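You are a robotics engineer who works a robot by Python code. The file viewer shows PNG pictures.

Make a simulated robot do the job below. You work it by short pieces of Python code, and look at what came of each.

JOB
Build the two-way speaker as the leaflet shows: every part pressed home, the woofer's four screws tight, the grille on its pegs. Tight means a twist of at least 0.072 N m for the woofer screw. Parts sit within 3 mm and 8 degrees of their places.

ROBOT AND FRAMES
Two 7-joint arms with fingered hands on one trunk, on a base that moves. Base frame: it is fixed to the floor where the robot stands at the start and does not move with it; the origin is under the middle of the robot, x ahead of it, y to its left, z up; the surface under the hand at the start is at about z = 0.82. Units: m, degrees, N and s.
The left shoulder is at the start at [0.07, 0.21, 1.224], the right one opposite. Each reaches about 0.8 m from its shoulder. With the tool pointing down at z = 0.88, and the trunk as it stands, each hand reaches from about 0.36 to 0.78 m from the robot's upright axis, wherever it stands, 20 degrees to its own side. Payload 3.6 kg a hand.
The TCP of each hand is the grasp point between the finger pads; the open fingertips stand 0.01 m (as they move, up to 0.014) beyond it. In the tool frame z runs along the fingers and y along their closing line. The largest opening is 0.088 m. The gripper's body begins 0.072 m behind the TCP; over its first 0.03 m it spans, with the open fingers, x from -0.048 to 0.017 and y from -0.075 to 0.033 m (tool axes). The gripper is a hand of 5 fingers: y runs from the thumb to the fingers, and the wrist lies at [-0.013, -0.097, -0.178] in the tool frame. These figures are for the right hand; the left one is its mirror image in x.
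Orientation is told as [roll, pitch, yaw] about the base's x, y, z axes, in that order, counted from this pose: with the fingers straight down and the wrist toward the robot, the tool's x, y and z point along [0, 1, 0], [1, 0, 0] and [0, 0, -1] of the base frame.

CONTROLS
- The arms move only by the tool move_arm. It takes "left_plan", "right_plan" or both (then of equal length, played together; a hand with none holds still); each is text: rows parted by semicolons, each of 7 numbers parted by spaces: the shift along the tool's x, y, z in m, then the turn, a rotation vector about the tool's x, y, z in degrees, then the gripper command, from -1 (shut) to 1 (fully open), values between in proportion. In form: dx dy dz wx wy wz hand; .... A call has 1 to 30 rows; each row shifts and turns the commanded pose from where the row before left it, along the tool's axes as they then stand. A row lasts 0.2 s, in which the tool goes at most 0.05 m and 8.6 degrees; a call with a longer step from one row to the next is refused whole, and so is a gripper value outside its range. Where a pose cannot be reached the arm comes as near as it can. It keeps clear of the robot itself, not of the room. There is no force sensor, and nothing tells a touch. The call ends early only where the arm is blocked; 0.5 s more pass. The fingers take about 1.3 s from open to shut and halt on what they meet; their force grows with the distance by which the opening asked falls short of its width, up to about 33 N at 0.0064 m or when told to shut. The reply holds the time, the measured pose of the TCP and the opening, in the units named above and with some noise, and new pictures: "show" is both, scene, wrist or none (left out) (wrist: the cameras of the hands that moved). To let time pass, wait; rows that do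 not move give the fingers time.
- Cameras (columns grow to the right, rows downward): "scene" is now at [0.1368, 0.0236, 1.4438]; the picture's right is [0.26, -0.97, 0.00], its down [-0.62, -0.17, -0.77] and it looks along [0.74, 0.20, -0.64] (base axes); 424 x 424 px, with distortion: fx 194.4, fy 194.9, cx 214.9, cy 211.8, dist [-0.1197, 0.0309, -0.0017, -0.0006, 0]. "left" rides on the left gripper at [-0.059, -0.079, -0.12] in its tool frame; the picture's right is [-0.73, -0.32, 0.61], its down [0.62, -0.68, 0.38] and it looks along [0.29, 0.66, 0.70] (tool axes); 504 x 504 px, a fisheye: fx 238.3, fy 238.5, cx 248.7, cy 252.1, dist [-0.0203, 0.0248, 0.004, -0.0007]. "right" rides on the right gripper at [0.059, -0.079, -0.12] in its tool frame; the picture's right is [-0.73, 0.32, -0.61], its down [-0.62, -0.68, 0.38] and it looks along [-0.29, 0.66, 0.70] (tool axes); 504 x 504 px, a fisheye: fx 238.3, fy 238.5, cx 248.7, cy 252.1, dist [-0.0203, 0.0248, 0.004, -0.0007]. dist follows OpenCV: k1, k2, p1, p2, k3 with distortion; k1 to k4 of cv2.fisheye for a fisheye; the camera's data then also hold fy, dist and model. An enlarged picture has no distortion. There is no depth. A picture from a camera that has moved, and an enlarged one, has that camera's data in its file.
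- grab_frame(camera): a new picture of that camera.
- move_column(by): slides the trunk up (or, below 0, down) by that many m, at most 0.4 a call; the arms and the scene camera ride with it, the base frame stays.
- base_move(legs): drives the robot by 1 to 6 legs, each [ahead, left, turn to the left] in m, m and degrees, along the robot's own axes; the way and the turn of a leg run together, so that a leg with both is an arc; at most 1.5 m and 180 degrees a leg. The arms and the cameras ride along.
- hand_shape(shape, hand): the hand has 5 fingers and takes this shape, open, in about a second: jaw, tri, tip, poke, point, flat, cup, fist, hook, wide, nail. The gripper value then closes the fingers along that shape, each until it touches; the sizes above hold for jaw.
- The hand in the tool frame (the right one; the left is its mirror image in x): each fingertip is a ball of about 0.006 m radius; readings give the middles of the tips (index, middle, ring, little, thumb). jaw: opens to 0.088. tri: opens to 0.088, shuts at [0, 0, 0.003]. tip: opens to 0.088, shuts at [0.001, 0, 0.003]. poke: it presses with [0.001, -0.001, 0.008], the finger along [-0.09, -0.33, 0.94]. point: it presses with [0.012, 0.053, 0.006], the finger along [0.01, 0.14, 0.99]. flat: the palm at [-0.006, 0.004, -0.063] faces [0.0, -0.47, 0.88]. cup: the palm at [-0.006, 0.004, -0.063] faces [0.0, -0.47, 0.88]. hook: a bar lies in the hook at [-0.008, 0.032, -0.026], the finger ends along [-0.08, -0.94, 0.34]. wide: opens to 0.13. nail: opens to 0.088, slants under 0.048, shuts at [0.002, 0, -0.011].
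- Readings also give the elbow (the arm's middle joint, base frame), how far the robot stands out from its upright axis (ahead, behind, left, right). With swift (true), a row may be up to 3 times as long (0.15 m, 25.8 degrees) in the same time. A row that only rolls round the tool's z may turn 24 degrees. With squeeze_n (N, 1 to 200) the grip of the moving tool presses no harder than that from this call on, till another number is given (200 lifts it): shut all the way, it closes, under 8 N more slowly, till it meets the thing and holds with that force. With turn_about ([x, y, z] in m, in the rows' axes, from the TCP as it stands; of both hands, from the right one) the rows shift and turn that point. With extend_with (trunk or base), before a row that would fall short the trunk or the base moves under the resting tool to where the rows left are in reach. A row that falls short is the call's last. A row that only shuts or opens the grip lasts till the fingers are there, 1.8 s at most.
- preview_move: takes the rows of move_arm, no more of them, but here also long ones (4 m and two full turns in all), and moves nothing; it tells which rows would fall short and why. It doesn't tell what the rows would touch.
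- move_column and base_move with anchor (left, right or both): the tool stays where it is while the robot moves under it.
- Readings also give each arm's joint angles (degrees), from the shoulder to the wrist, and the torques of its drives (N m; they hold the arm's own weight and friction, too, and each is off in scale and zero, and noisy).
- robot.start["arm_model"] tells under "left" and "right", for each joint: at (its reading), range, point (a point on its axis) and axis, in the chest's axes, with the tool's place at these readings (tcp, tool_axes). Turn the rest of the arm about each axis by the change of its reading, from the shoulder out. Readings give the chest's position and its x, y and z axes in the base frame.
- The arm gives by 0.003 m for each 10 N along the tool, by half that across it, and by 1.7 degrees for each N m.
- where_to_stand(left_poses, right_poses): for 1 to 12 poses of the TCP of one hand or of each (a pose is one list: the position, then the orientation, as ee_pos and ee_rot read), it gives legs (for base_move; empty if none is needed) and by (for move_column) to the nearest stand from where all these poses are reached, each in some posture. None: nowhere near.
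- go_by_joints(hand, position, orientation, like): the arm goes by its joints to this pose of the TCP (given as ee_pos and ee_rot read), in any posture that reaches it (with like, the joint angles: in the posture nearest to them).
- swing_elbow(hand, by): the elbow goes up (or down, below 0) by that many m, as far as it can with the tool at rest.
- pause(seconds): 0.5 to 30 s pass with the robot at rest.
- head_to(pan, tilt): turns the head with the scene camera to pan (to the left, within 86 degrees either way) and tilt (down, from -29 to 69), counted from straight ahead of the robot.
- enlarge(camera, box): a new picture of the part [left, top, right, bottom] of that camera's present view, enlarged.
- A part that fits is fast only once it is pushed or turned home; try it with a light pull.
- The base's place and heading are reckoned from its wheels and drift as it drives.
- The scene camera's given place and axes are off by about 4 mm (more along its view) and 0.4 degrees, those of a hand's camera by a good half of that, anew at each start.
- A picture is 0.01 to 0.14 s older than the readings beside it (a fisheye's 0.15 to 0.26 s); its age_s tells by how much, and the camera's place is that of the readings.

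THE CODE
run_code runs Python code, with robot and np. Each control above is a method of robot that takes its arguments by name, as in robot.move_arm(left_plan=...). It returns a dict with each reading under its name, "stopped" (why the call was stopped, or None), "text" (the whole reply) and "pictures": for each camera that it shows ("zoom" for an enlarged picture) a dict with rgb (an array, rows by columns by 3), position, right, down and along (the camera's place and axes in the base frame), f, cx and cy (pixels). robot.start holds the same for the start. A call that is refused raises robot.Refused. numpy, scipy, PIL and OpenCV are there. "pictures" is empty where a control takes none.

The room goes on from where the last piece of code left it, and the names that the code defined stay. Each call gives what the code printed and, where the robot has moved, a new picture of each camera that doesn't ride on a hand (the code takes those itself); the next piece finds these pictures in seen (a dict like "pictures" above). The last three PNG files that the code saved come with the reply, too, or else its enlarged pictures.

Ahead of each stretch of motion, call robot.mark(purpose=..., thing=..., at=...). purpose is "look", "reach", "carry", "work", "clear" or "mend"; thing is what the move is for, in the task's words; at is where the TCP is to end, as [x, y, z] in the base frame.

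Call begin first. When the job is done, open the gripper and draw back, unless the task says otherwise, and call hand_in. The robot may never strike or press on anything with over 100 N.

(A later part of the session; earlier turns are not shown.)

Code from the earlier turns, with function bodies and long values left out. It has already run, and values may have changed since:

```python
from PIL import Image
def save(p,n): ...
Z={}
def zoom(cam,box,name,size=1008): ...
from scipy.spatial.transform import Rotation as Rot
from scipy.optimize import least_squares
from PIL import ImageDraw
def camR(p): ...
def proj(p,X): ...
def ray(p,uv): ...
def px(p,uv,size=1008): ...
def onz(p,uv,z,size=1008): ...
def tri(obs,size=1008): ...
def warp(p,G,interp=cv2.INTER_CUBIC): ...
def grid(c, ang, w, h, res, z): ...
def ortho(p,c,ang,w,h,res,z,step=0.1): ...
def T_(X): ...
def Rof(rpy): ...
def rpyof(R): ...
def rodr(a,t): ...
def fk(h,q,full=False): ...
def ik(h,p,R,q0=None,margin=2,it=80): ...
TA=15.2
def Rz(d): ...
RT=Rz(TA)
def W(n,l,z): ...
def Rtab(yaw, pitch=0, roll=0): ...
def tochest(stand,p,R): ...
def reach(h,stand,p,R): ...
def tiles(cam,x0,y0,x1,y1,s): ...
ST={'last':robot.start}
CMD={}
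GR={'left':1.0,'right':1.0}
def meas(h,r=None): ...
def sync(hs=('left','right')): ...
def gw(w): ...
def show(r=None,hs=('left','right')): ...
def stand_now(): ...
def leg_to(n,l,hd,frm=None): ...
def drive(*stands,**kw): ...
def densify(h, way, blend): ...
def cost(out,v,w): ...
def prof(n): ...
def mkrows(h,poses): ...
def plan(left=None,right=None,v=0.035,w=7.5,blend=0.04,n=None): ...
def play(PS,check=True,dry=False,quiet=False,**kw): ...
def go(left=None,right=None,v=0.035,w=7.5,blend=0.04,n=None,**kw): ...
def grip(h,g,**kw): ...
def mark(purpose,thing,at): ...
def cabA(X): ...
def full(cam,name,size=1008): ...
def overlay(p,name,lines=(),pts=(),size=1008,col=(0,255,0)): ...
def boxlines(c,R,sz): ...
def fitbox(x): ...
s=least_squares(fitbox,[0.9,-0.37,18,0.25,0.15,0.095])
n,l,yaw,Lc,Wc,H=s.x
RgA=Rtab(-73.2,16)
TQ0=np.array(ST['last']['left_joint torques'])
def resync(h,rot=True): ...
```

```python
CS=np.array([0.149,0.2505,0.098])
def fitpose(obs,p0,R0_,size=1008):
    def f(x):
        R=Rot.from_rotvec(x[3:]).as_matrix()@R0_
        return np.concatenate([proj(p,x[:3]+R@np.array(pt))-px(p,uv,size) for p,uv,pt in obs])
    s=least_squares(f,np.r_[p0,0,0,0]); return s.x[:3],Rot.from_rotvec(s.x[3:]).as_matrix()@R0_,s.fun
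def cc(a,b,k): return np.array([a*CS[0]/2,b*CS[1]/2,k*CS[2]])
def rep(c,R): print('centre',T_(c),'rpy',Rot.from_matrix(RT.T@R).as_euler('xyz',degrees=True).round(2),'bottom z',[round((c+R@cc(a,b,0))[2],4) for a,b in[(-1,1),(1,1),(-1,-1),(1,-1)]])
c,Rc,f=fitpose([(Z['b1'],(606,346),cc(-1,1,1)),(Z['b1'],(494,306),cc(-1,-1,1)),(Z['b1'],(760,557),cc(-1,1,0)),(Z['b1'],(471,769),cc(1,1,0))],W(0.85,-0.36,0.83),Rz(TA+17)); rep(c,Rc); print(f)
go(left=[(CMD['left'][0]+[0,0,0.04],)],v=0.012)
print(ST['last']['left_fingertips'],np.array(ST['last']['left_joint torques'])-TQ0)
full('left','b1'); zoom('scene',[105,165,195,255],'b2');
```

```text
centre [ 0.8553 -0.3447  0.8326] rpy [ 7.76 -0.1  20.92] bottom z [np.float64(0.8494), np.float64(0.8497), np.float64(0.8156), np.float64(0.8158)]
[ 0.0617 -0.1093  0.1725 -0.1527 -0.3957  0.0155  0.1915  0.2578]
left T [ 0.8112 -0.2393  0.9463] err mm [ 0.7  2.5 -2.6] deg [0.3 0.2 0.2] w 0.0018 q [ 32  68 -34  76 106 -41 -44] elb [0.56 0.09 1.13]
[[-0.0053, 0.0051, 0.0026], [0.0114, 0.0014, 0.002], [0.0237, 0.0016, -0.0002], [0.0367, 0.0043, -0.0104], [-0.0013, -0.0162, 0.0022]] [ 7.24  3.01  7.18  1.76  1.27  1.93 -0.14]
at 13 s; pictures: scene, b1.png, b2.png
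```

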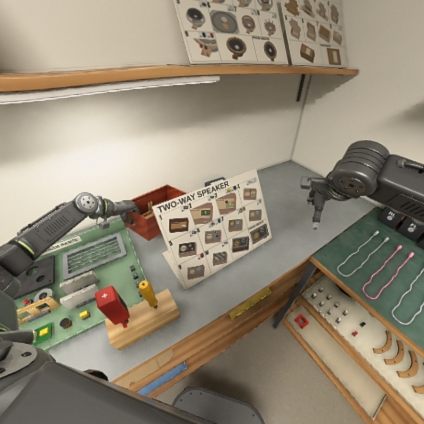

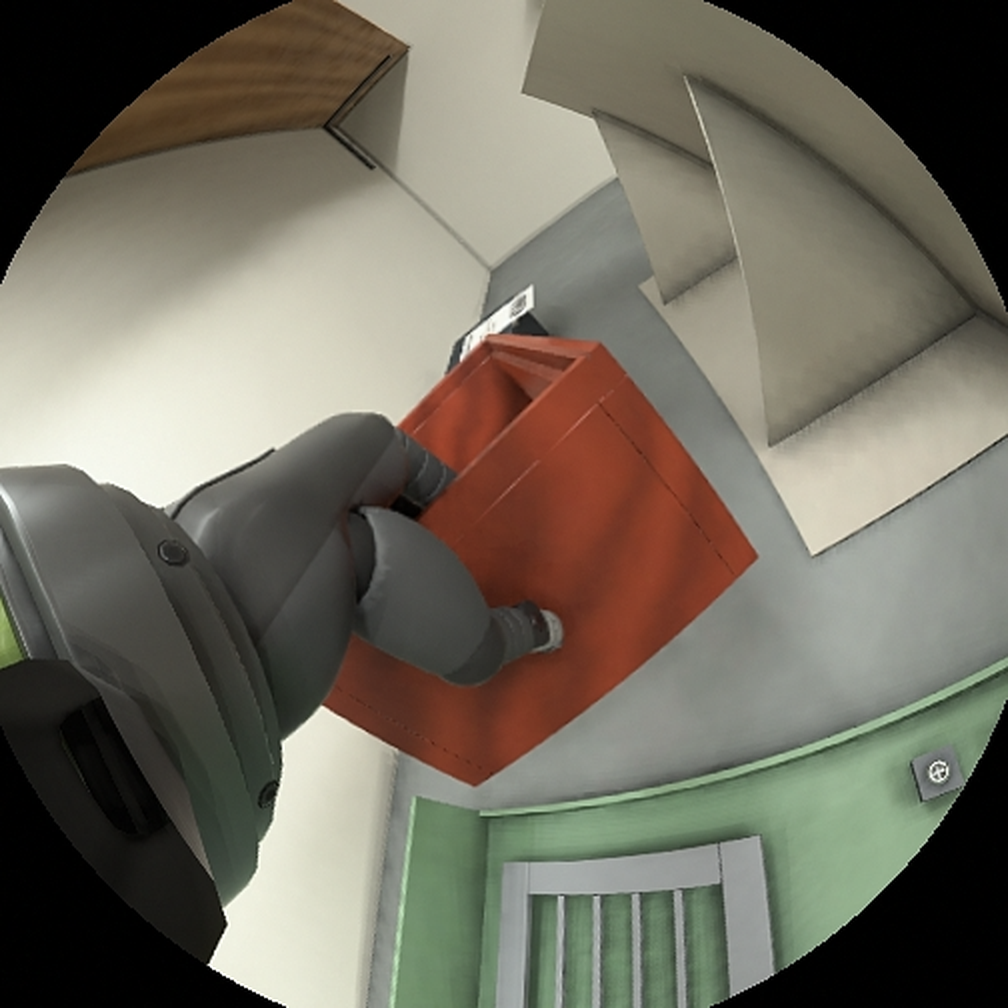

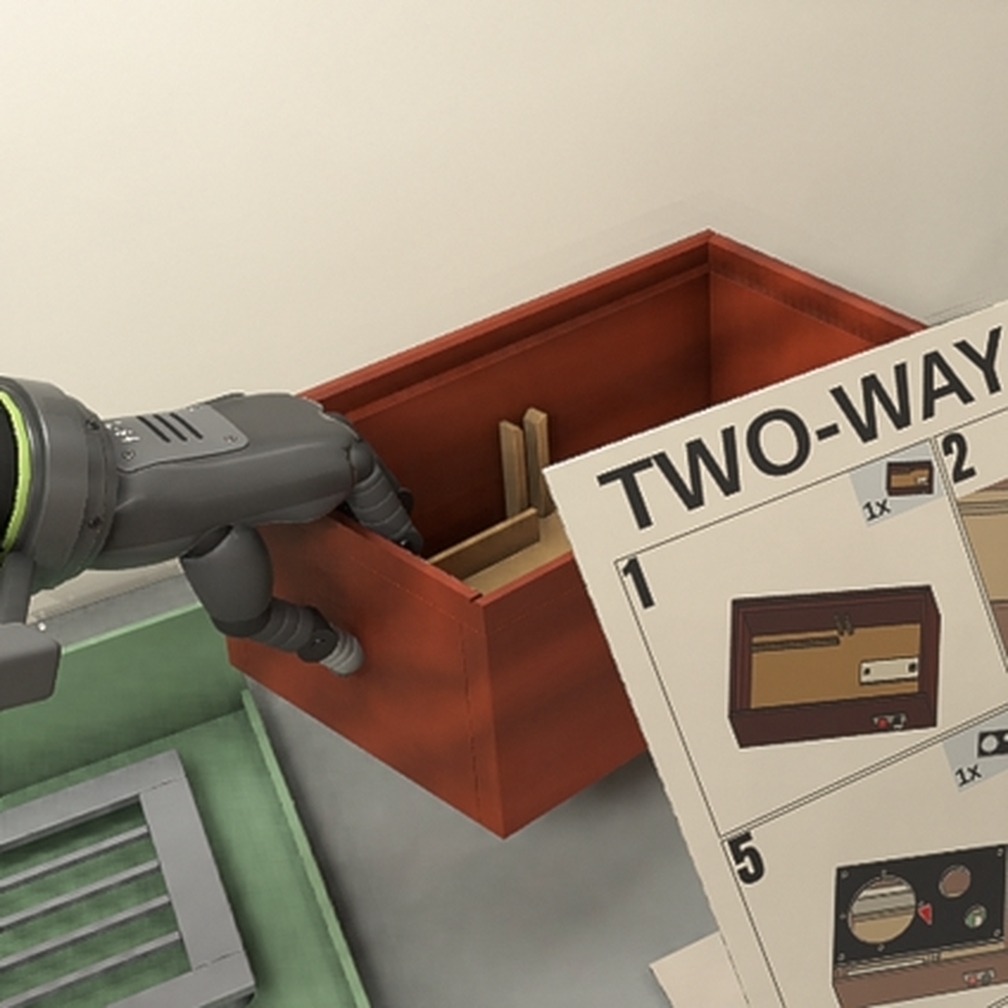

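```python
c,Rc,f=fitpose([(Z['b1'],(600,341),cc(-1,1,1)),(Z['b1'],(490,335),cc(-1,-1,1)),(Z['b1'],(758,556),cc(-1,1,0)),(Z['b1'],(475,786),cc(1,1,0))],W(0.85,-0.36,0.83),Rz(TA+17)); rep(c,Rc); print(f)
print(ST['last']['left_joint torques'],TQ0)
q=np.array(ST['last']['left_joint angles']); pp,RR,pts,axs=fk('left',q,True)
ch=np.array(ST['last']['chest position']); Ch=np.array(ST['last']['chest axes']).T
com=Ch.T@(c+Rc@[0,0,0.04]-ch); far=Ch.T@(c+Rc@cc(0,-1,0)-ch)
print('per kg',[round(np.cross(a,com-p_)[2]*9.81,2) for a,p_ in zip(axs,pts)])
print('per kg far',[round(np.cross(a,far-p_)[2]*9.81,2) for a,p_ in zip(axs,pts)])
```

```text
centre [ 0.8625 -0.3353  0.8686] rpy [ 9.83 -1.03 25.38] bottom z [np.float64(0.8887), np.float64(0.8913), np.float64(0.8459), np.float64(0.8486)]
[ 0.0272  0.5019  0.1096 -0.0623  0.3208 -0.7241 -0.48    0.2084]
[15.76, 12.6, 12.51, 3.46, 1.62, 2.3, -0.06] [8.52 9.59 5.33 1.7  0.35 0.37 0.08]
per kg [np.float64(6.02), np.float64(1.69), np.float64(5.18), np.float64(1.66), np.float64(1.07), np.float64(1.85), np.float64(-0.07)]
per kg far [np.float64(7.11), np.float64(1.4), np.float64(6.26), np.float64(2.02), np.float64(1.43), np.float64(2.74), np.float64(-0.21)]
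at 13 s; pictures: none, as the robot has not moved
```

```python
A=stand_now(); B=(0.07,0.10,0,1.222)
q=np.array(ST['last']['left_joint angles'],float)
for Hh,yw in [((0.72,0.04,1.03),-82),((0.68,0.06,1.03),-85)]:
    qq=q.copy()
    for t in np.linspace(0,1,5):
        st=tuple(np.array(A)*(1-t)+np.array(B)*t)
        pc,Rc_=tochest(st,W(*Hh),Rtab(yw,16)); qq,e,pts=ik('left',pc,Rc_,qq); print(Hh,np.round(st,2),qq.round(0),round(e,4))
Rh=Rtab(-85,16)
PS=plan(left=[(W(0.815,-0.22,1.0),RgA),(W(0.79,-0.03,1.03),Rtab(-78,16)),(W(0.69,0.06,1.03),Rh)],v=0.025,w=4,blend=0.06)
pl,Rl=meas('left'); cl=Rl.T@(c-pl); Rcl=Rl.T@Rc
for p_,R_,g in PS['left'][::2]:
    print(T_(p_).round(3),'near-right bottom',T_(p_+R_@(cl+Rcl@cc(-1,-1,0))).round(3),'far-left bottom',T_(p_+R_@(cl+Rcl@cc(1,1,0))).round(3))
play(PS,dry=True)
```

```text
(0.72, 0.04, 1.03) [  0.09  -0.14 -46.3    1.23] [ 102.  116. -104.   85.  136.  -69.  -78.] 0.0
(0.72, 0.04, 1.03) [  0.09  -0.08 -34.72   1.22] [ 77.  93. -87.  88. 142. -54. -73.] 0.0
(0.72, 0.04, 1.03) [  0.08  -0.02 -23.15   1.22] [ 60.  64. -57.  81. 118. -59. -56.] 0.0
(0.72, 0.04, 1.03) [  0.08   0.04 -11.58   1.22] [ 70.  35. -62.  66. 109. -61. -53.] 0.0
(0.72, 0.04, 1.03) [0.07 0.1  0.   1.22] [ 78.   1. -62.  31. 106. -66. -65.] 0.0
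(0.68, 0.06, 1.03) [  0.09  -0.14 -46.3    1.23] [  98.  123. -102.   91.  138.  -71.  -81.] 0.0
(0.68, 0.06, 1.03) [  0.09  -0.08 -34.72   1.22] [ 88. 100. -98.  95. 141. -56. -75.] 0.0
(0.68, 0.06, 1.03) [  0.08  -0.02 -23.15   1.22] [ 59.  72. -60.  91. 124. -56. -59.] 0.0
(0.68, 0.06, 1.03) [  0.08   0.04 -11.58   1.22] [ 68.  43. -63.  78. 111. -60. -52.] 0.0
(0.68, 0.06, 1.03) [0.07 0.1  0.   1.22] [ 74.  14. -67.  56. 109. -62. -56.] 0.0001
[ 0.811 -0.239  0.956] near-right bottom [ 0.848 -0.479  0.857] far-left bottom [ 0.877 -0.192  0.901]
[ 0.813 -0.211  0.994] near-right bottom [ 0.848 -0.451  0.895] far-left bottom [ 0.879 -0.164  0.939]
[ 0.808 -0.165  1.009] near-right bottom [ 0.839 -0.406  0.909] far-left bottom [ 0.875 -0.12   0.954]
[ 0.801 -0.117  1.016] near-right bottom [ 0.827 -0.359  0.917] far-left bottom [ 0.869 -0.074  0.961]
[ 0.794 -0.07   1.024] near-right bottom [ 0.815 -0.312  0.924] far-left bottom [ 0.863 -0.028  0.969]
[ 0.775 -0.026  1.028] near-right bottom [ 0.788 -0.268  0.929] far-left bottom [0.845 0.014 0.973]
[0.744 0.011 1.03 ] near-right bottom [ 0.747 -0.231  0.931] far-left bottom [0.816 0.048 0.975]
[0.708 0.044 1.03 ] near-right bottom [ 0.7   -0.199  0.931] far-left bottom [0.781 0.078 0.975]
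[0.69 0.06 1.03] near-right bottom [ 0.677 -0.182  0.931] far-left bottom [0.764 0.092 0.975]
17 rows every row is in reach
left fingertips at the last pose, as now bent (base frame): [[0.648, 0.234, 1.025], [0.661, 0.242, 1.025], [0.672, 0.247, 1.027], [0.685, 0.252, 1.038], [0.644, 0.254, 1.02]]
at 13 s; pictures: scene
```

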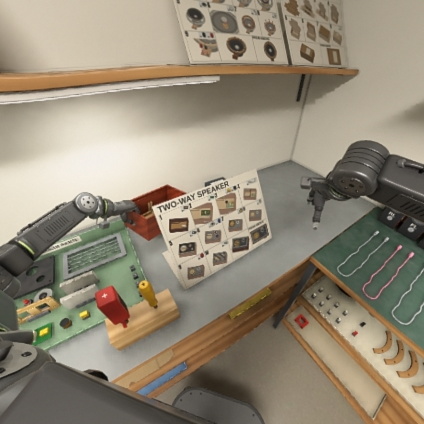

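```python
Rh=Rtab(-82,16)
resync('right',False)
def relpose(a,l_,z):
    n0,l0,h0,_=stand_now(); return W(n0,l0,z)+Rz(TA+h0)@np.array([a,l_,0])
PS=plan(left=[(W(0.815,-0.22,1.01),RgA),(W(0.785,-0.04,1.035),Rtab(-77,16)),(W(0.70,0.045,1.035),Rh)],right=[(relpose(0.46,-0.27,1.14),Rtab(stand_now()[2]+25,15))],v=0.025,w=4,blend=0.06)
play(PS)
print(ST['last']['left_fingertips'])
full('left','b1');
```

```text
left T [0.7018 0.0498 1.033 ] err mm [ 1.8  4.8 -2. ] deg [ 0.2 -0.2 -0.1] w 0.0022 q [ 65 119 -89  91 160 -59 -94] elb [0.42 0.24 1.27]
right T [ 0.2165 -0.655   1.1386] err mm [ 0.9  0.3 -1.4] deg [-0.1  0.1 -0.2] w 0.0875 q [103  88 -90 130  81 -51  23] elb [-0.2  -0.57  1.23]
[[-0.0052, 0.0048, 0.002], [0.0114, 0.0014, 0.002], [0.024, 0.0017, 0.0003], [0.0366, 0.0048, -0.0098], [0.001, -0.0171, 0.0022]]
at 17 s; pictures: scene, b1.png
```

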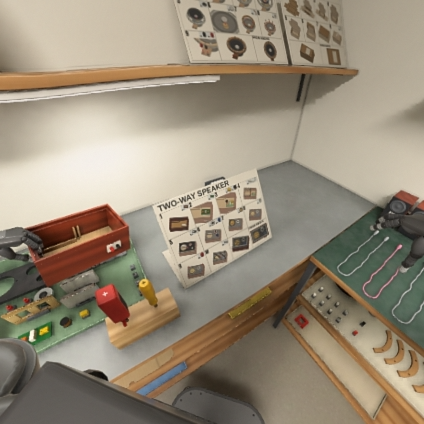

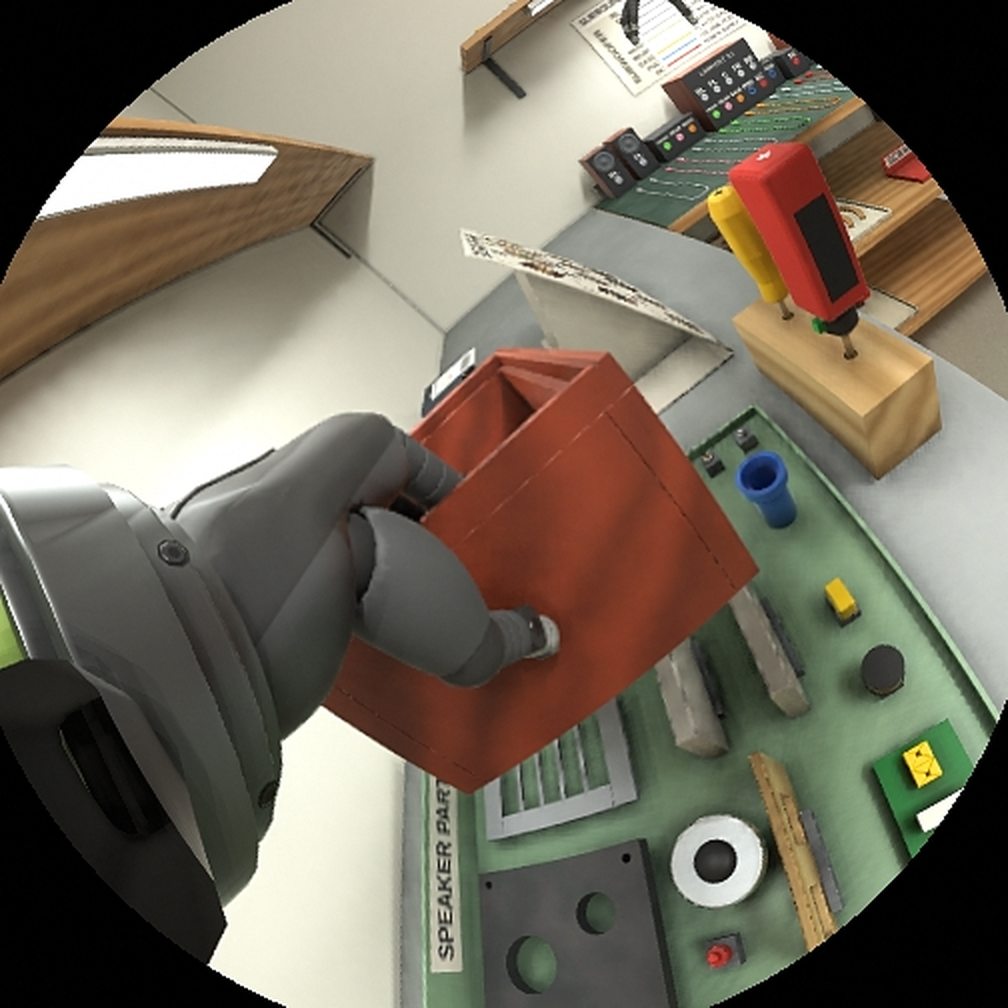

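```python
c,Rc,f=fitpose([(Z['b1'],(607,352),cc(-1,1,1)),(Z['b1'],(500,349),cc(-1,-1,1)),(Z['b1'],(759,571),cc(-1,1,0)),(Z['b1'],(470,793),cc(1,1,0))],W(0.73,-0.06,0.95),Rz(TA+17)); rep(c,Rc); print(f)
zoom('left',[345,60,475,190],'d1')
zoom('left',[370,270,500,400],'d2');
```

```text
centre [ 0.7406 -0.05    0.9517] rpy [11.88 -3.2  16.36] bottom z [np.float64(0.9733), np.float64(0.9816), np.float64(0.9218), np.float64(0.9301)]
[ 0.0631  0.6588  0.2389 -0.1531  0.2739 -0.9968 -0.5938  0.388 ]
at 17 s; pictures: d1.png, d2.png
```

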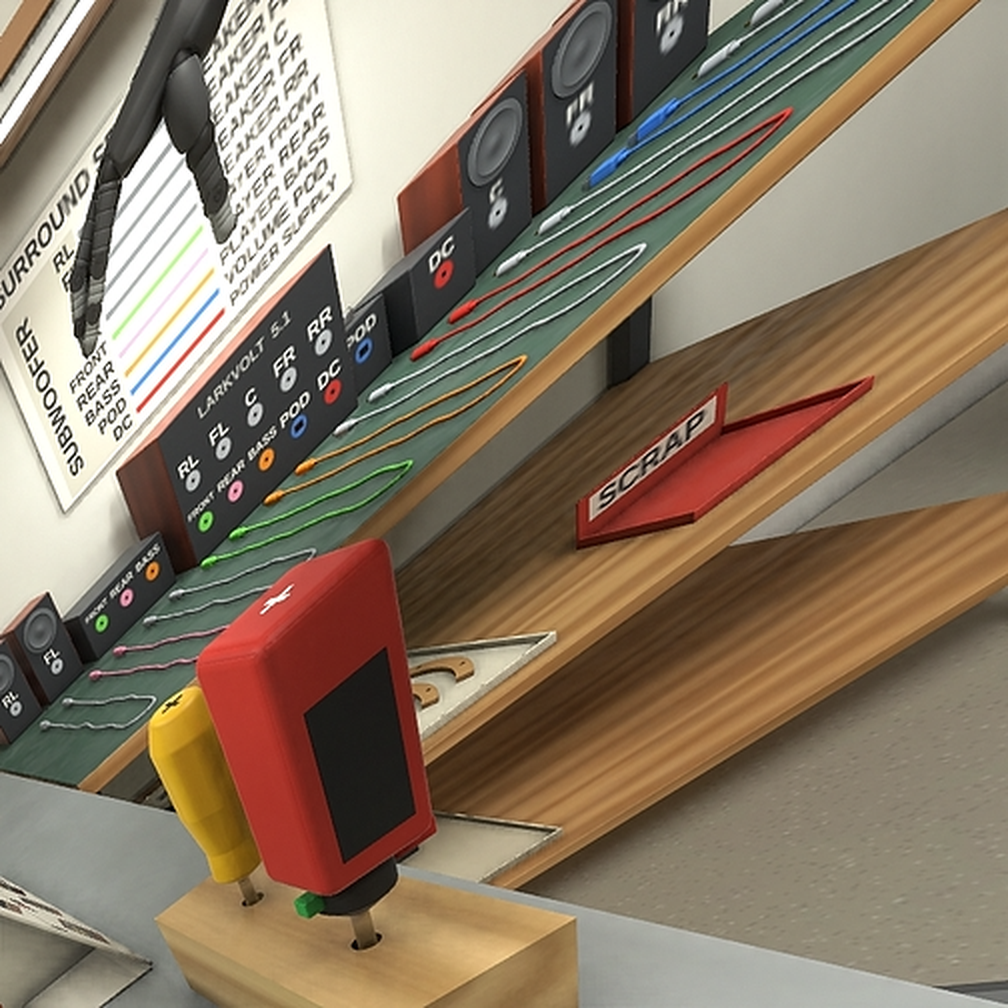

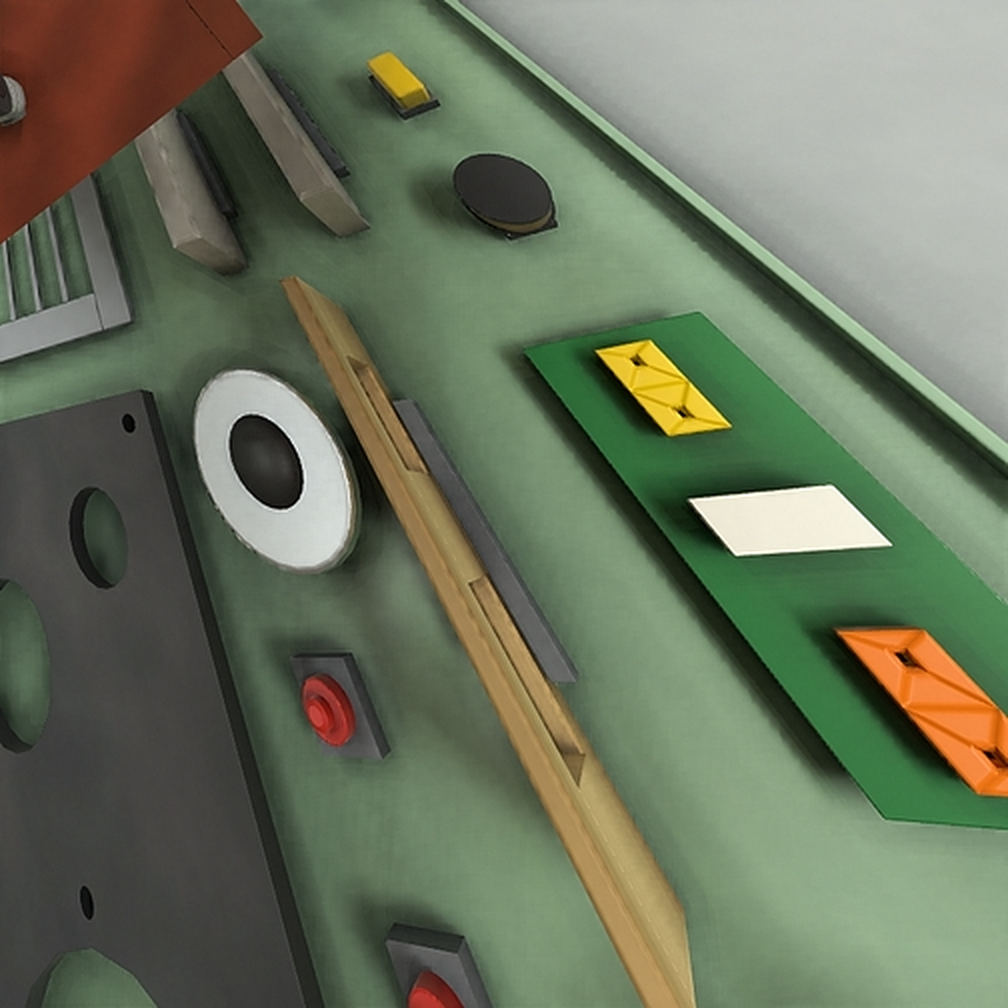

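```python
r=drive((0.07,0.10,0),anchor='left')
print(r['time_s'],r['left_fingertips'])
full('left','b1'); full('right','b2');
```

```text
stand [0.0667 0.1065 0.7    1.2274]
left T [0.6988 0.0528 1.0328] err mm [0. 0. 0.] deg [0. 0. 0.] w 0.0018 q [ 78  11 -73  51 113 -57 -56] elb [0.44 0.35 1.17]
right T [ 0.5327 -0.1674  1.1384] err mm [0. 0. 0.] deg [0. 0. 0.] w 0.0875 q [ 90  88 -77 131  80 -50  23] elb [ 0.18 -0.41  1.23]
24.5 [[-0.0039, 0.0053, 0.0032], [0.0089, 0.0024, 0.0032], [0.0222, 0.0004, 0.0004], [0.0371, 0.0028, -0.0104], [0.0016, -0.0178, 0.0018]]
at 25 s; pictures: scene, b1.png, b2.png
```

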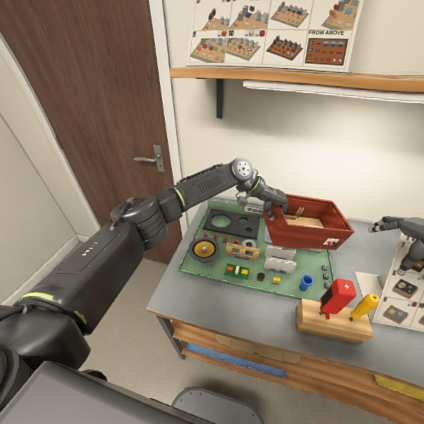

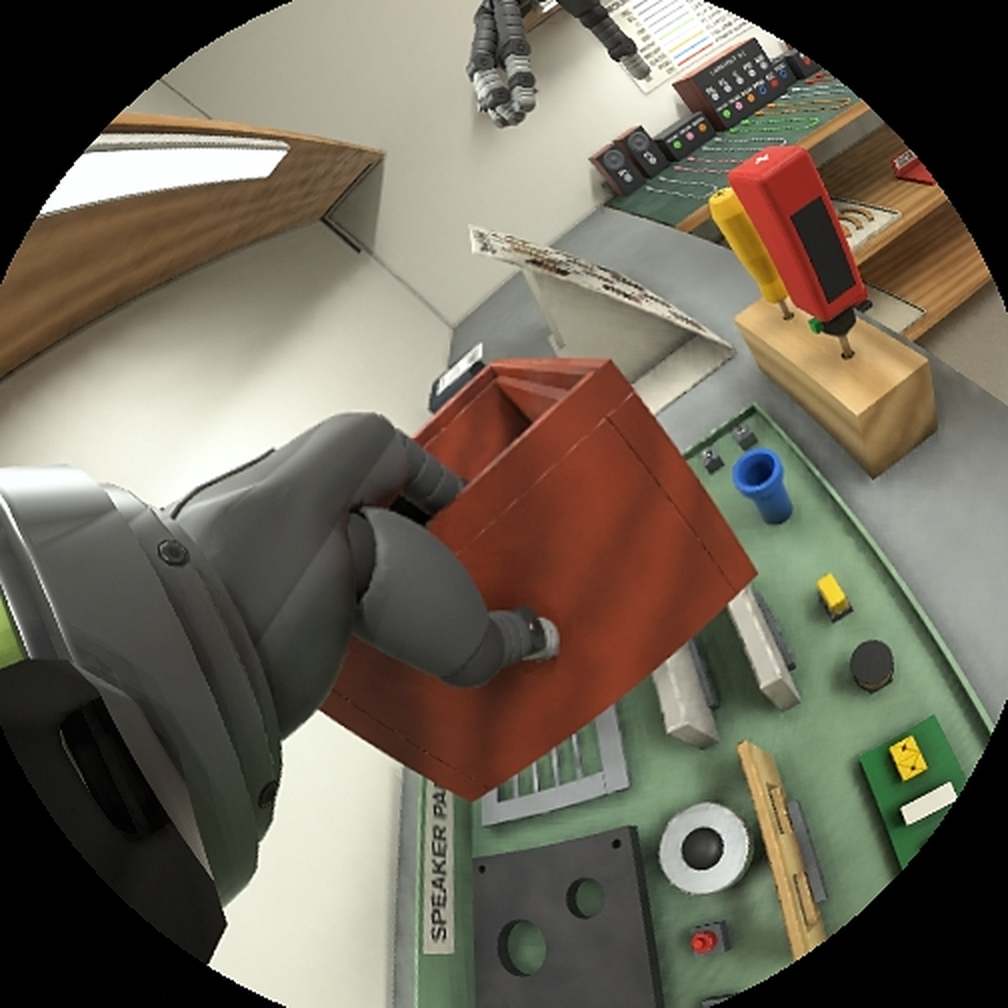

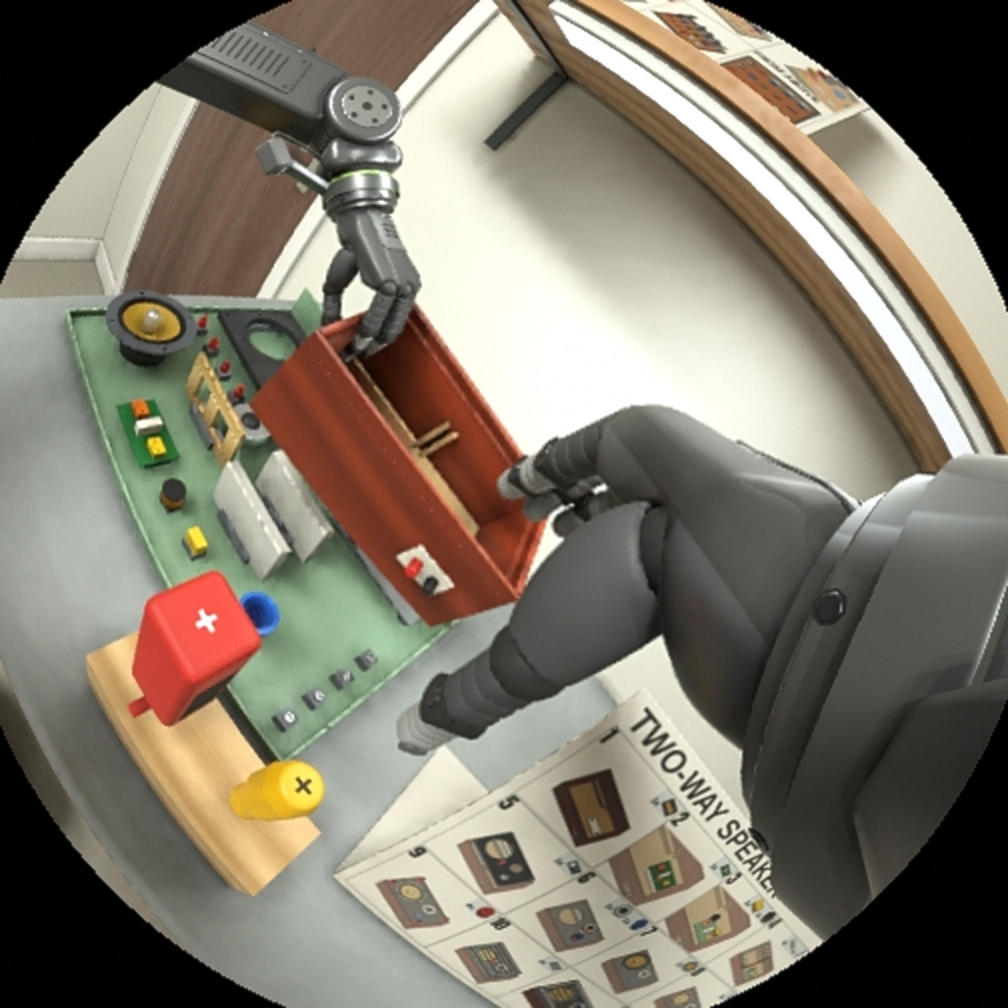

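```python
c,Rc,f=fitpose([(Z['b1'],(609,359),cc(-1,1,1)),(Z['b1'],(493,361),cc(-1,-1,1)),(Z['b1'],(757,574),cc(-1,1,0)),(Z['b1'],(470,801),cc(1,1,0))],W(0.73,-0.06,0.95),Rz(TA+17)); rep(c,Rc); print(f)
c2,Rc2,f=fitpose([(Z['b2'],(319,329),cc(-1,1,1)),(Z['b2'],(519,599),cc(-1,-1,1)),(Z['b2'],(250,404),cc(-1,1,0)),(Z['b2'],(428,626),cc(-1,-1,0))],c,Rc); rep(c2,Rc2); print(f)
def orthoT(p,c,w,h,res,z,step=0.05):
    G=grid(W(c[0],c[1],0),TA,w,h,res,z); im=Image.fromarray(warp(p,G)); d=ImageDraw.Draw(im)
    if step:
        for x in np.arange(np.ceil((c[0]-h/2)/step)*step,c[0]+h/2,step):
            v=(c[0]+h/2-x)/res-.5; d.line([(0,v),(im.size[0],v)],fill=(0,255,255)); d.text((2,v),'%.3f'%x,fill=(255,0,255))
        for y in np.arange(np.ceil((c[1]-w/2)/step)*step,c[1]+w/2,step):
            u=(c[1]+w/2-y)/res-.5; d.line([(u,0),(u,im.size[1])],fill=(0,255,255)); d.text((u+2,2),'%.3f'%y,fill=(255,0,255))
    return im
ps=robot.enlarge(camera='scene',box=[135,205,335,405])['pictures']['zoom']
im=Image.new('RGB',(1100,1000))
im.paste(orthoT(ps,(0.52,0.18),0.55,0.25,0.0005,0.818),(0,0)); im.paste(orthoT(Z['b2'],(0.52,0.18),0.55,0.25,0.0005,0.818),(0,500)); im.save('o.png')
```

```text
centre [ 0.7451 -0.043   0.9489] rpy [11.78 -4.   19.21] bottom z [np.float64(0.9692), np.float64(0.9796), np.float64(0.9182), np.float64(0.9286)]
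[ 0.1394  0.4379  0.3764 -0.2394 -0.1826 -0.8369 -0.3242  0.5657]
centre [ 0.7438 -0.0351  0.9492] rpy [12.38 -1.79 19.54] bottom z [np.float64(0.9737), np.float64(0.9784), np.float64(0.9201), np.float64(0.9247)]
[ 0.101   0.6102 -0.4903 -0.296  -0.3556 -0.877   0.7665  0.5334]
at 25 s; pictures: o.png
```

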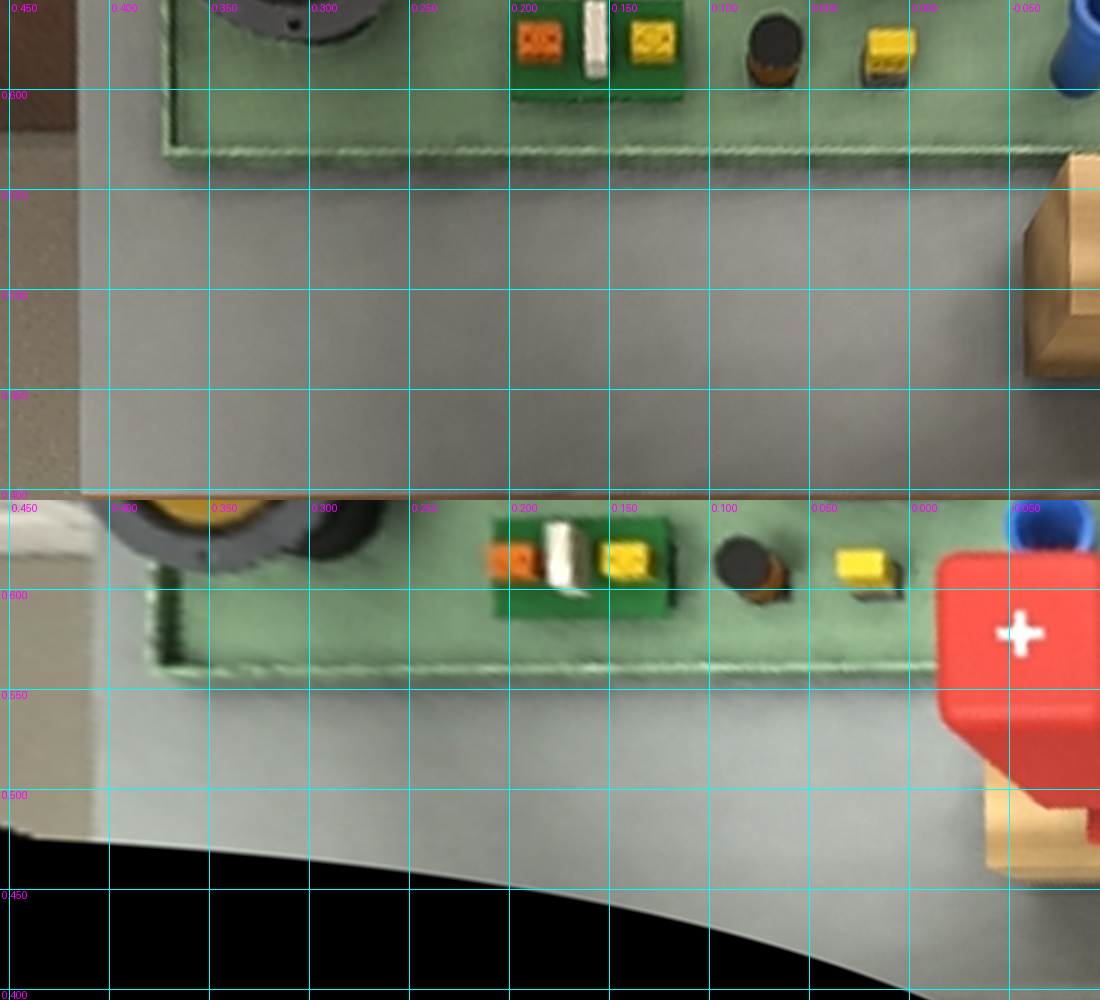

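```python
TRAY1={'scene':tiles('scene',176,190,346,310,70),'right':tiles('right',30,140,210,390,84),'left':tiles('left',300,190,500,500,84)}
pl,Rl=meas('left'); Rcm=Rot.from_matrix([Rc,Rc2]).mean(weights=[2,1]).as_matrix(); cl=Rl.T@(c-pl); Rcl=Rl.T@Rcm
def handfor(cn,clat,z,tilt,yaw=0):
    Rw=Rz(TA+yaw)@Rot.from_euler('x',tilt,degrees=True).as_matrix(); Rh=Rw@Rcl.T
    return W(cn,clat,z)-Rh@cl,Rh
w1=handfor(0.62,0.15,0.955,8,6); w2=handfor(0.47,0.21,0.94,5); w3=handfor(0.47,0.21,0.85,4)
print(T_(w3[0]),rpyof(RT.T@w3[1]))
mark('carry','cabinet',handfor(0.473,0.21,0.818,0)[0])
go(left=[w1,w2,w3],v=0.025,w=4,blend=0.05)
print(ST['last']['left_fingertips'])
full('left','b1'); full('right','b2');
```

```text
[0.4628 0.3265 0.9189] [  -1.8623  -24.435  -100.297 ]
left T [0.4629 0.3259 0.9183] err mm [ 0.  -0.5 -0.6] deg [ 0.1 -1.   0.1] w 0.002 q [ 44  66 -64  96 135 -69 -96] elb [0.24 0.59 1.13]
[[-0.0035, 0.0058, 0.0032], [0.0085, 0.004, 0.0021], [0.024, 0.0012, 0.0006], [0.0362, 0.0022, -0.0102], [-0.0005, -0.0183, 0.002]]
at 29 s; pictures: scene, b1.png, b2.png
```

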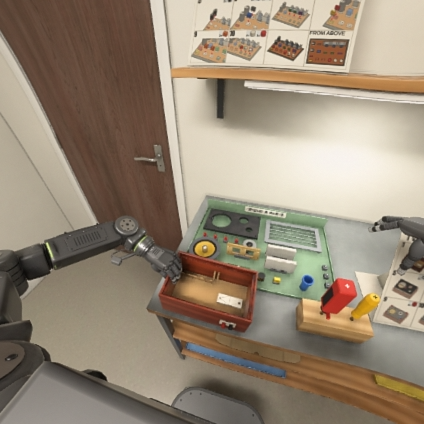

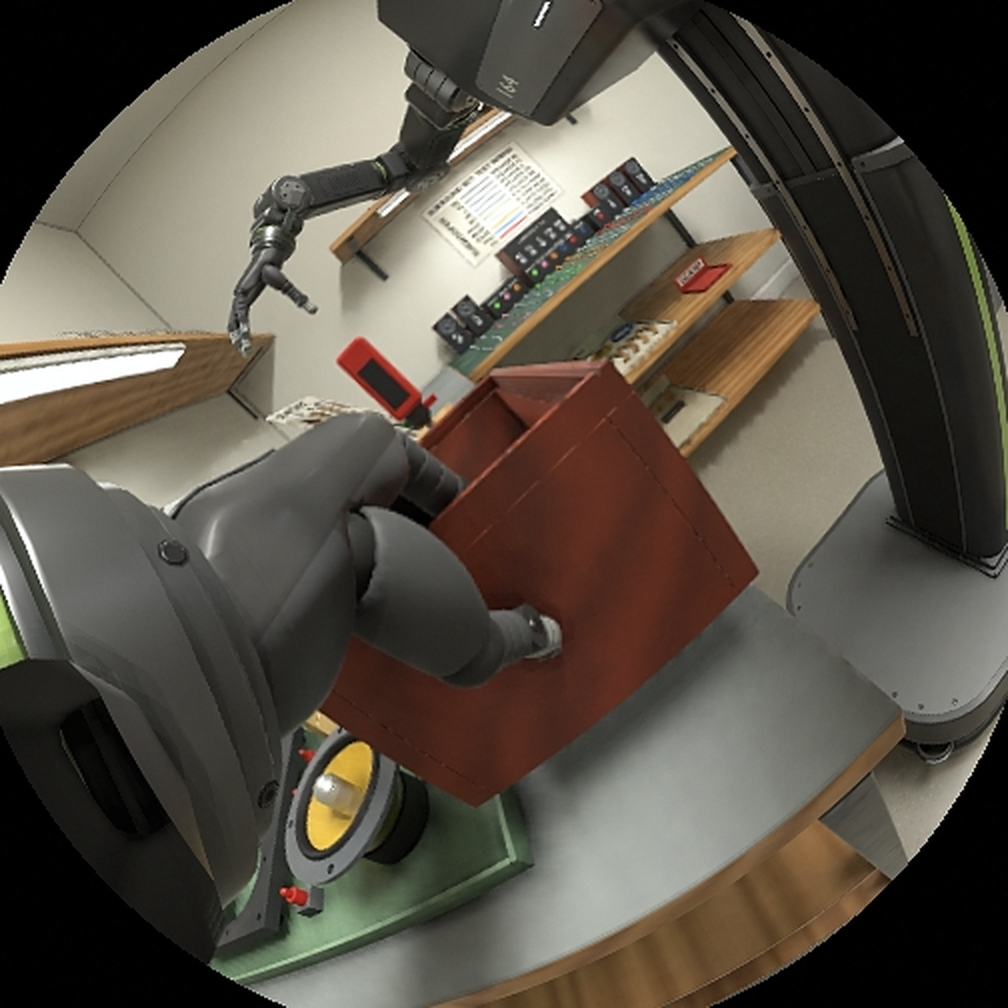

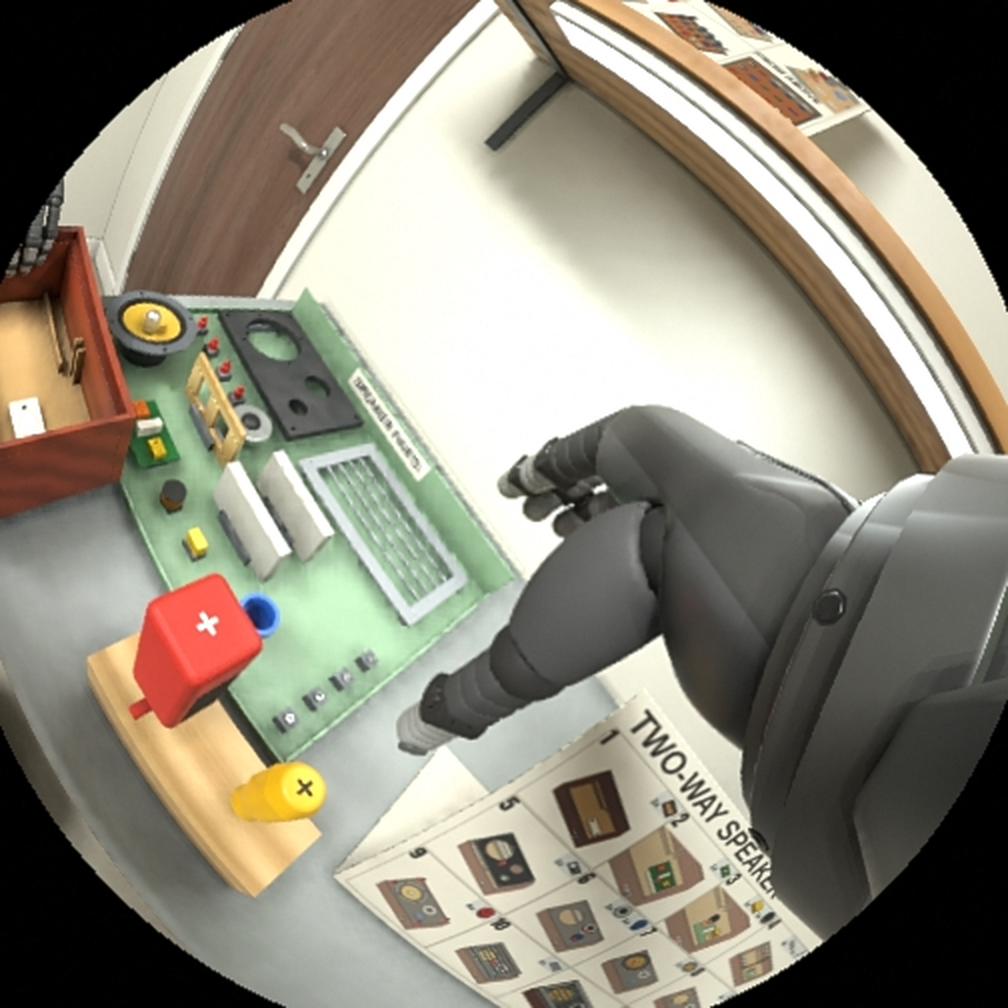

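```python
c,Rc,f=fitpose([(Z['b1'],(606,360),cc(-1,1,1)),(Z['b1'],(493,367),cc(-1,-1,1)),(Z['b1'],(758,573),cc(-1,1,0)),(Z['b1'],(478,806),cc(1,1,0))],W(0.47,0.21,0.85),Rz(TA)); rep(c,Rc); print(f)
print('tray corner',T_(onz(Z['b1'],(533,866),0.818)),'table corner',T_(onz(Z['b1'],(903,711),0.818)),T_(onz(Z['b1'],(755,586),0.818)))
zoom('scene',[150,240,270,360],'b3');
```

```text
centre [0.4713 0.2109 0.8469] rpy [ 4.59 -0.7   0.9 ] bottom z [np.float64(0.856), np.float64(0.8578), np.float64(0.8359), np.float64(0.8378)]
[ 0.0738  0.8589  0.1632 -0.1146  0.4866 -1.2185 -0.7663  0.3456]
tray corner [0.551  0.3542 0.818 ] table corner [0.3925 0.4015 0.818 ] [0.3925 0.3069 0.818 ]
at 29 s; pictures: b3.png
```

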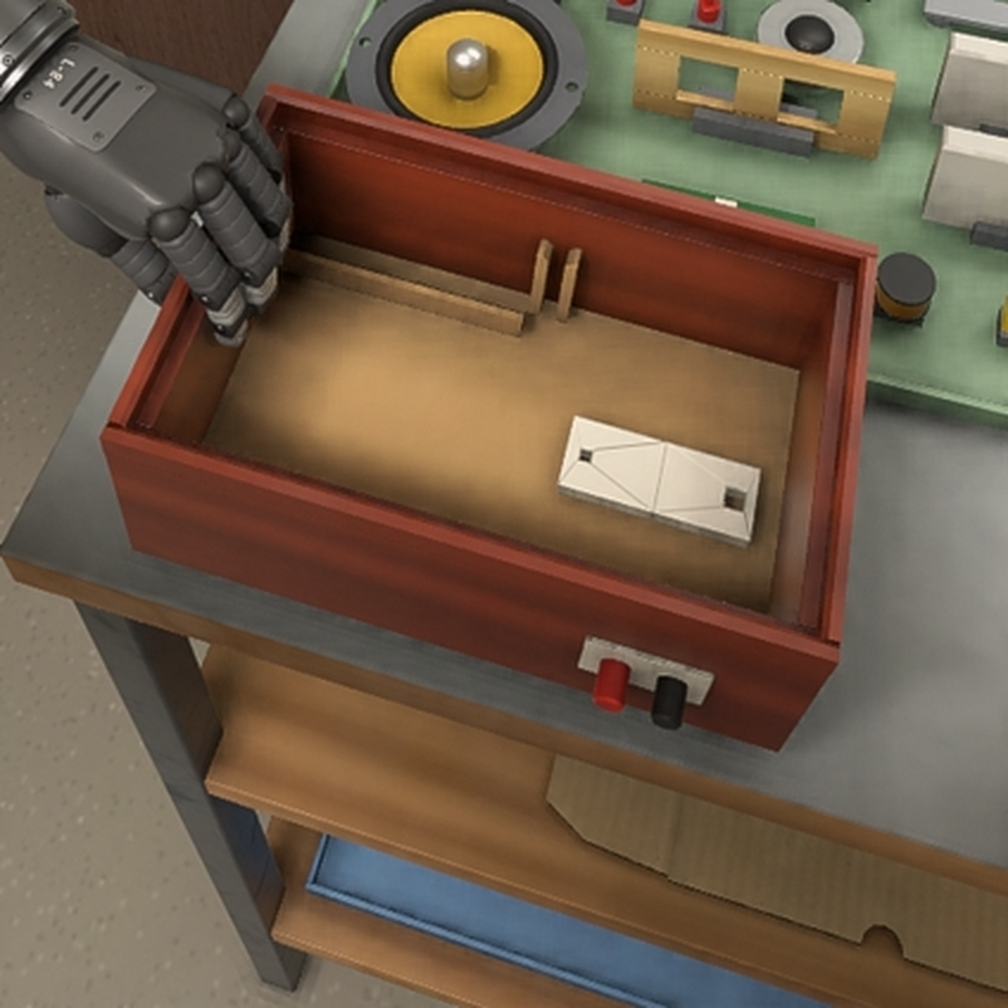

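```python
pl,Rl=CMD['left']; cl=Rl.T@(c-pl); Rcl=Rl.T@Rc
go(left=[handfor(0.4695,0.21,0.828,4.6,0),handfor(0.4695,0.21,0.8145,0.5,0)],v=0.008,w=1.5,blend=0.005)
print(ST['last']['left_fingertips'],ST['last']['left_joint torques'])
full('left','b1'); zoom('scene',[150,240,270,360],'b3');
```

```text
left T [0.4638 0.3305 0.8792] err mm [ 0.1 -0.1  1. ] deg [-0.2 -0.3  0.1] w 0.0024 q [  40   61  -64   85  138  -73 -104] elb [0.25 0.57 1.1 ]
[[-0.0035, 0.0058, 0.0032], [0.0085, 0.004, 0.0021], [0.024, 0.0012, 0.0006], [0.0362, 0.0022, -0.0102], [0.0004, -0.0172, 0.0015]] [10.78, 6.02, 6.91, 2.21, 2.29, -0.69, -0.06]
at 31 s; pictures: scene, b1.png, b3.png
```

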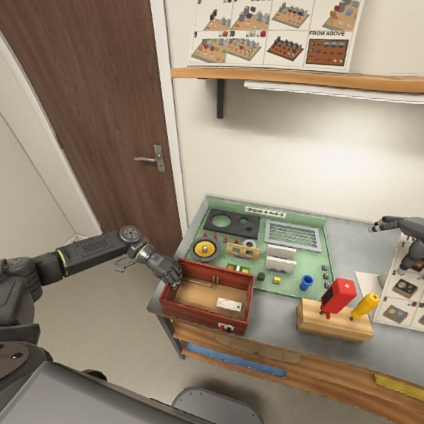

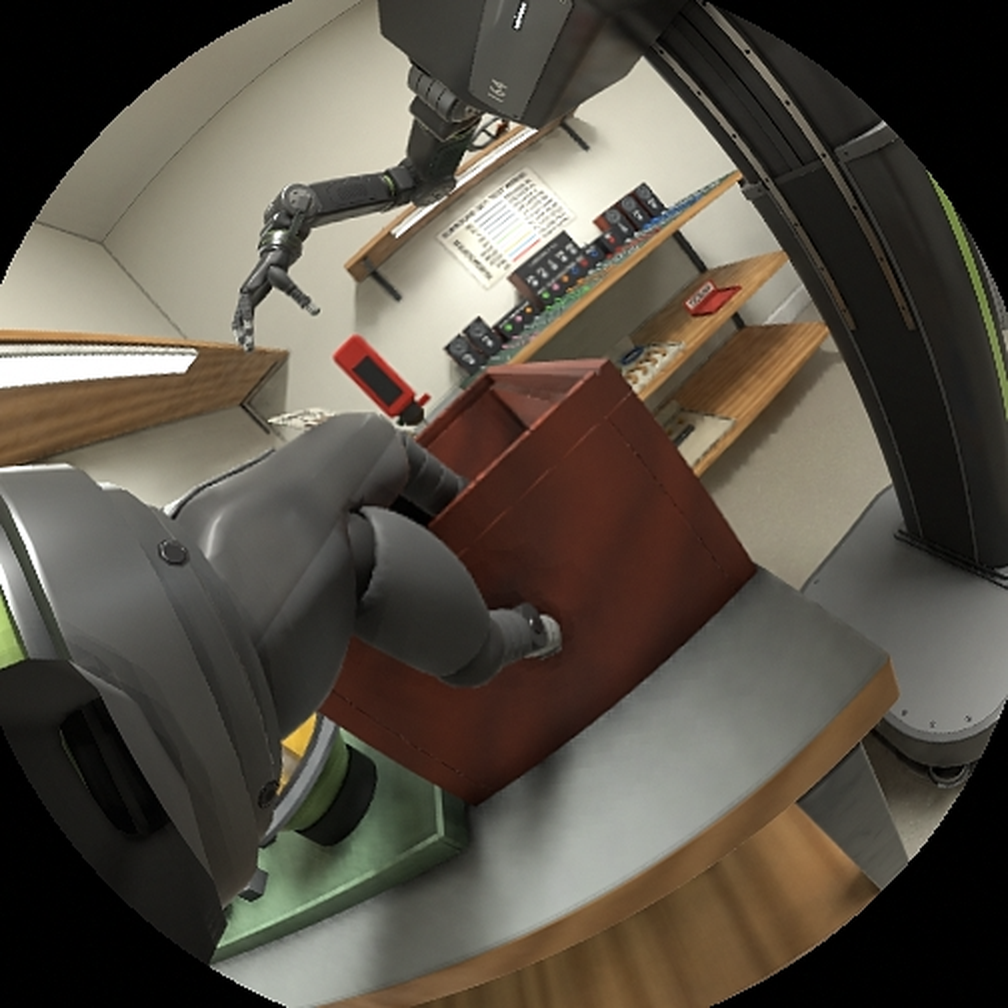

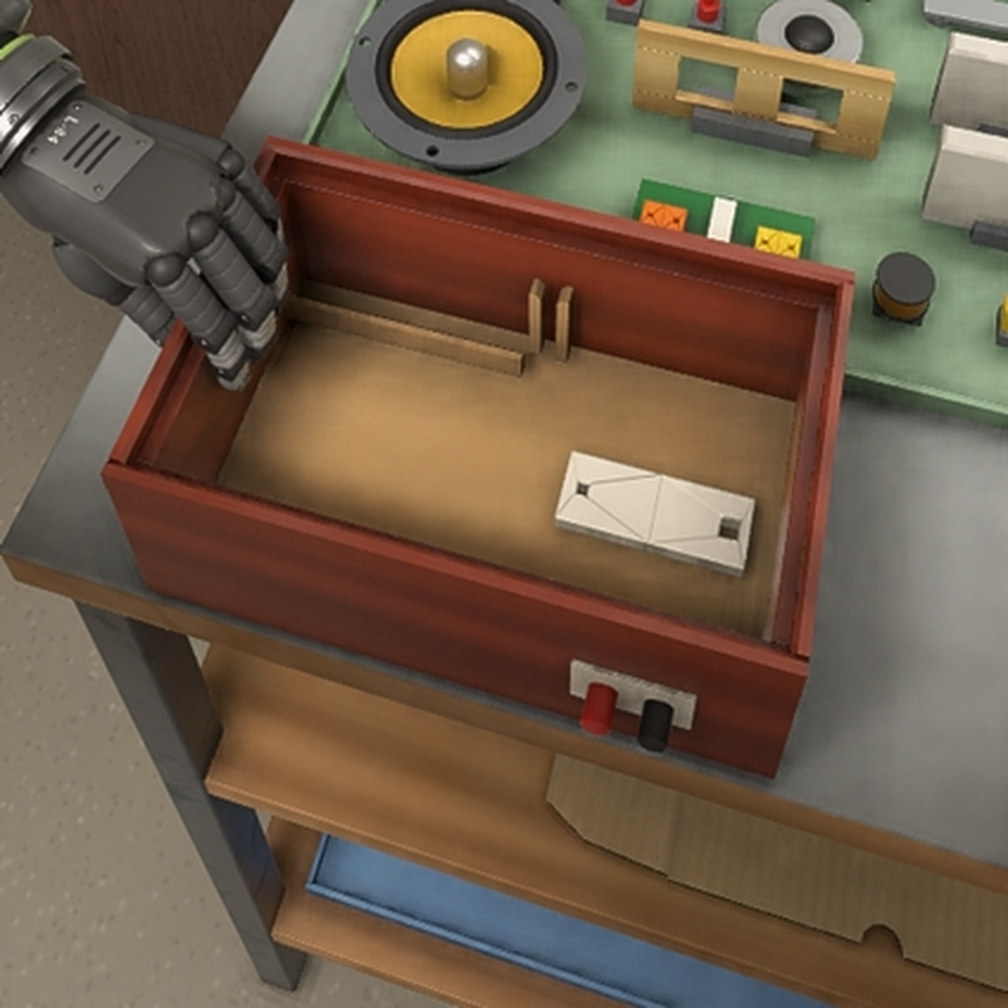

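```python
mark('clear','cabinet',W(0.50,0.30,0.98))
grip('left',gw(0.045))
p0,R0c=CMD['left']
go(left=[(p0+[0,0,0.065],R0c),(W(0.53,0.24,0.99),Rtab(-90,5),gw(0.045))],v=0.03,blend=0.03)
r=robot.hand_shape(shape='tri',hand='left'); ST['last']=r; GR['left']=1.0; print(r['left_fingertips'],r['left_width']); show()
full('left','b1'); zoom('scene',[150,220,290,360],'b3');
```

```text
left T [0.463 0.331 0.878] err mm [-0.7  0.4 -0.2] deg [-0.2 -0.2  0.2] w 0.044 q [  40   61  -64   85  138  -73 -104] elb [0.25 0.57 1.1 ]
left T [0.5295 0.2428 0.9901] err mm [-0.5  2.8  0.1] deg [-0.2 -0.2  0. ] w 0.0441 q [ 66  55 -72 105 107 -62 -50] elb [0.32 0.55 1.15]
[[-0.0068, 0.0482, 0.0017], [0.007, 0.0497, 0.0028], [0.0211, -0.0059, -0.0441], [0.0304, -0.0075, -0.048], [-0.0004, -0.0491, 0.0005]] 0.0788
left T [0.5294 0.2429 0.9901] err mm [-0.6  2.9  0.1] deg [-0.3 -0.3 -0.1] w 0.0788 q [ 66  55 -72 105 107 -62 -50] elb [0.32 0.55 1.15]
right T [ 0.5305 -0.1656  1.1387] err mm [-2.2  1.8  0.3] deg [-0.1 -0.  -0. ] w 0.0875 q [ 90  88 -77 130  80 -50  23] elb [ 0.18 -0.41  1.23]
at 37 s; pictures: scene, b1.png, b3.png
```

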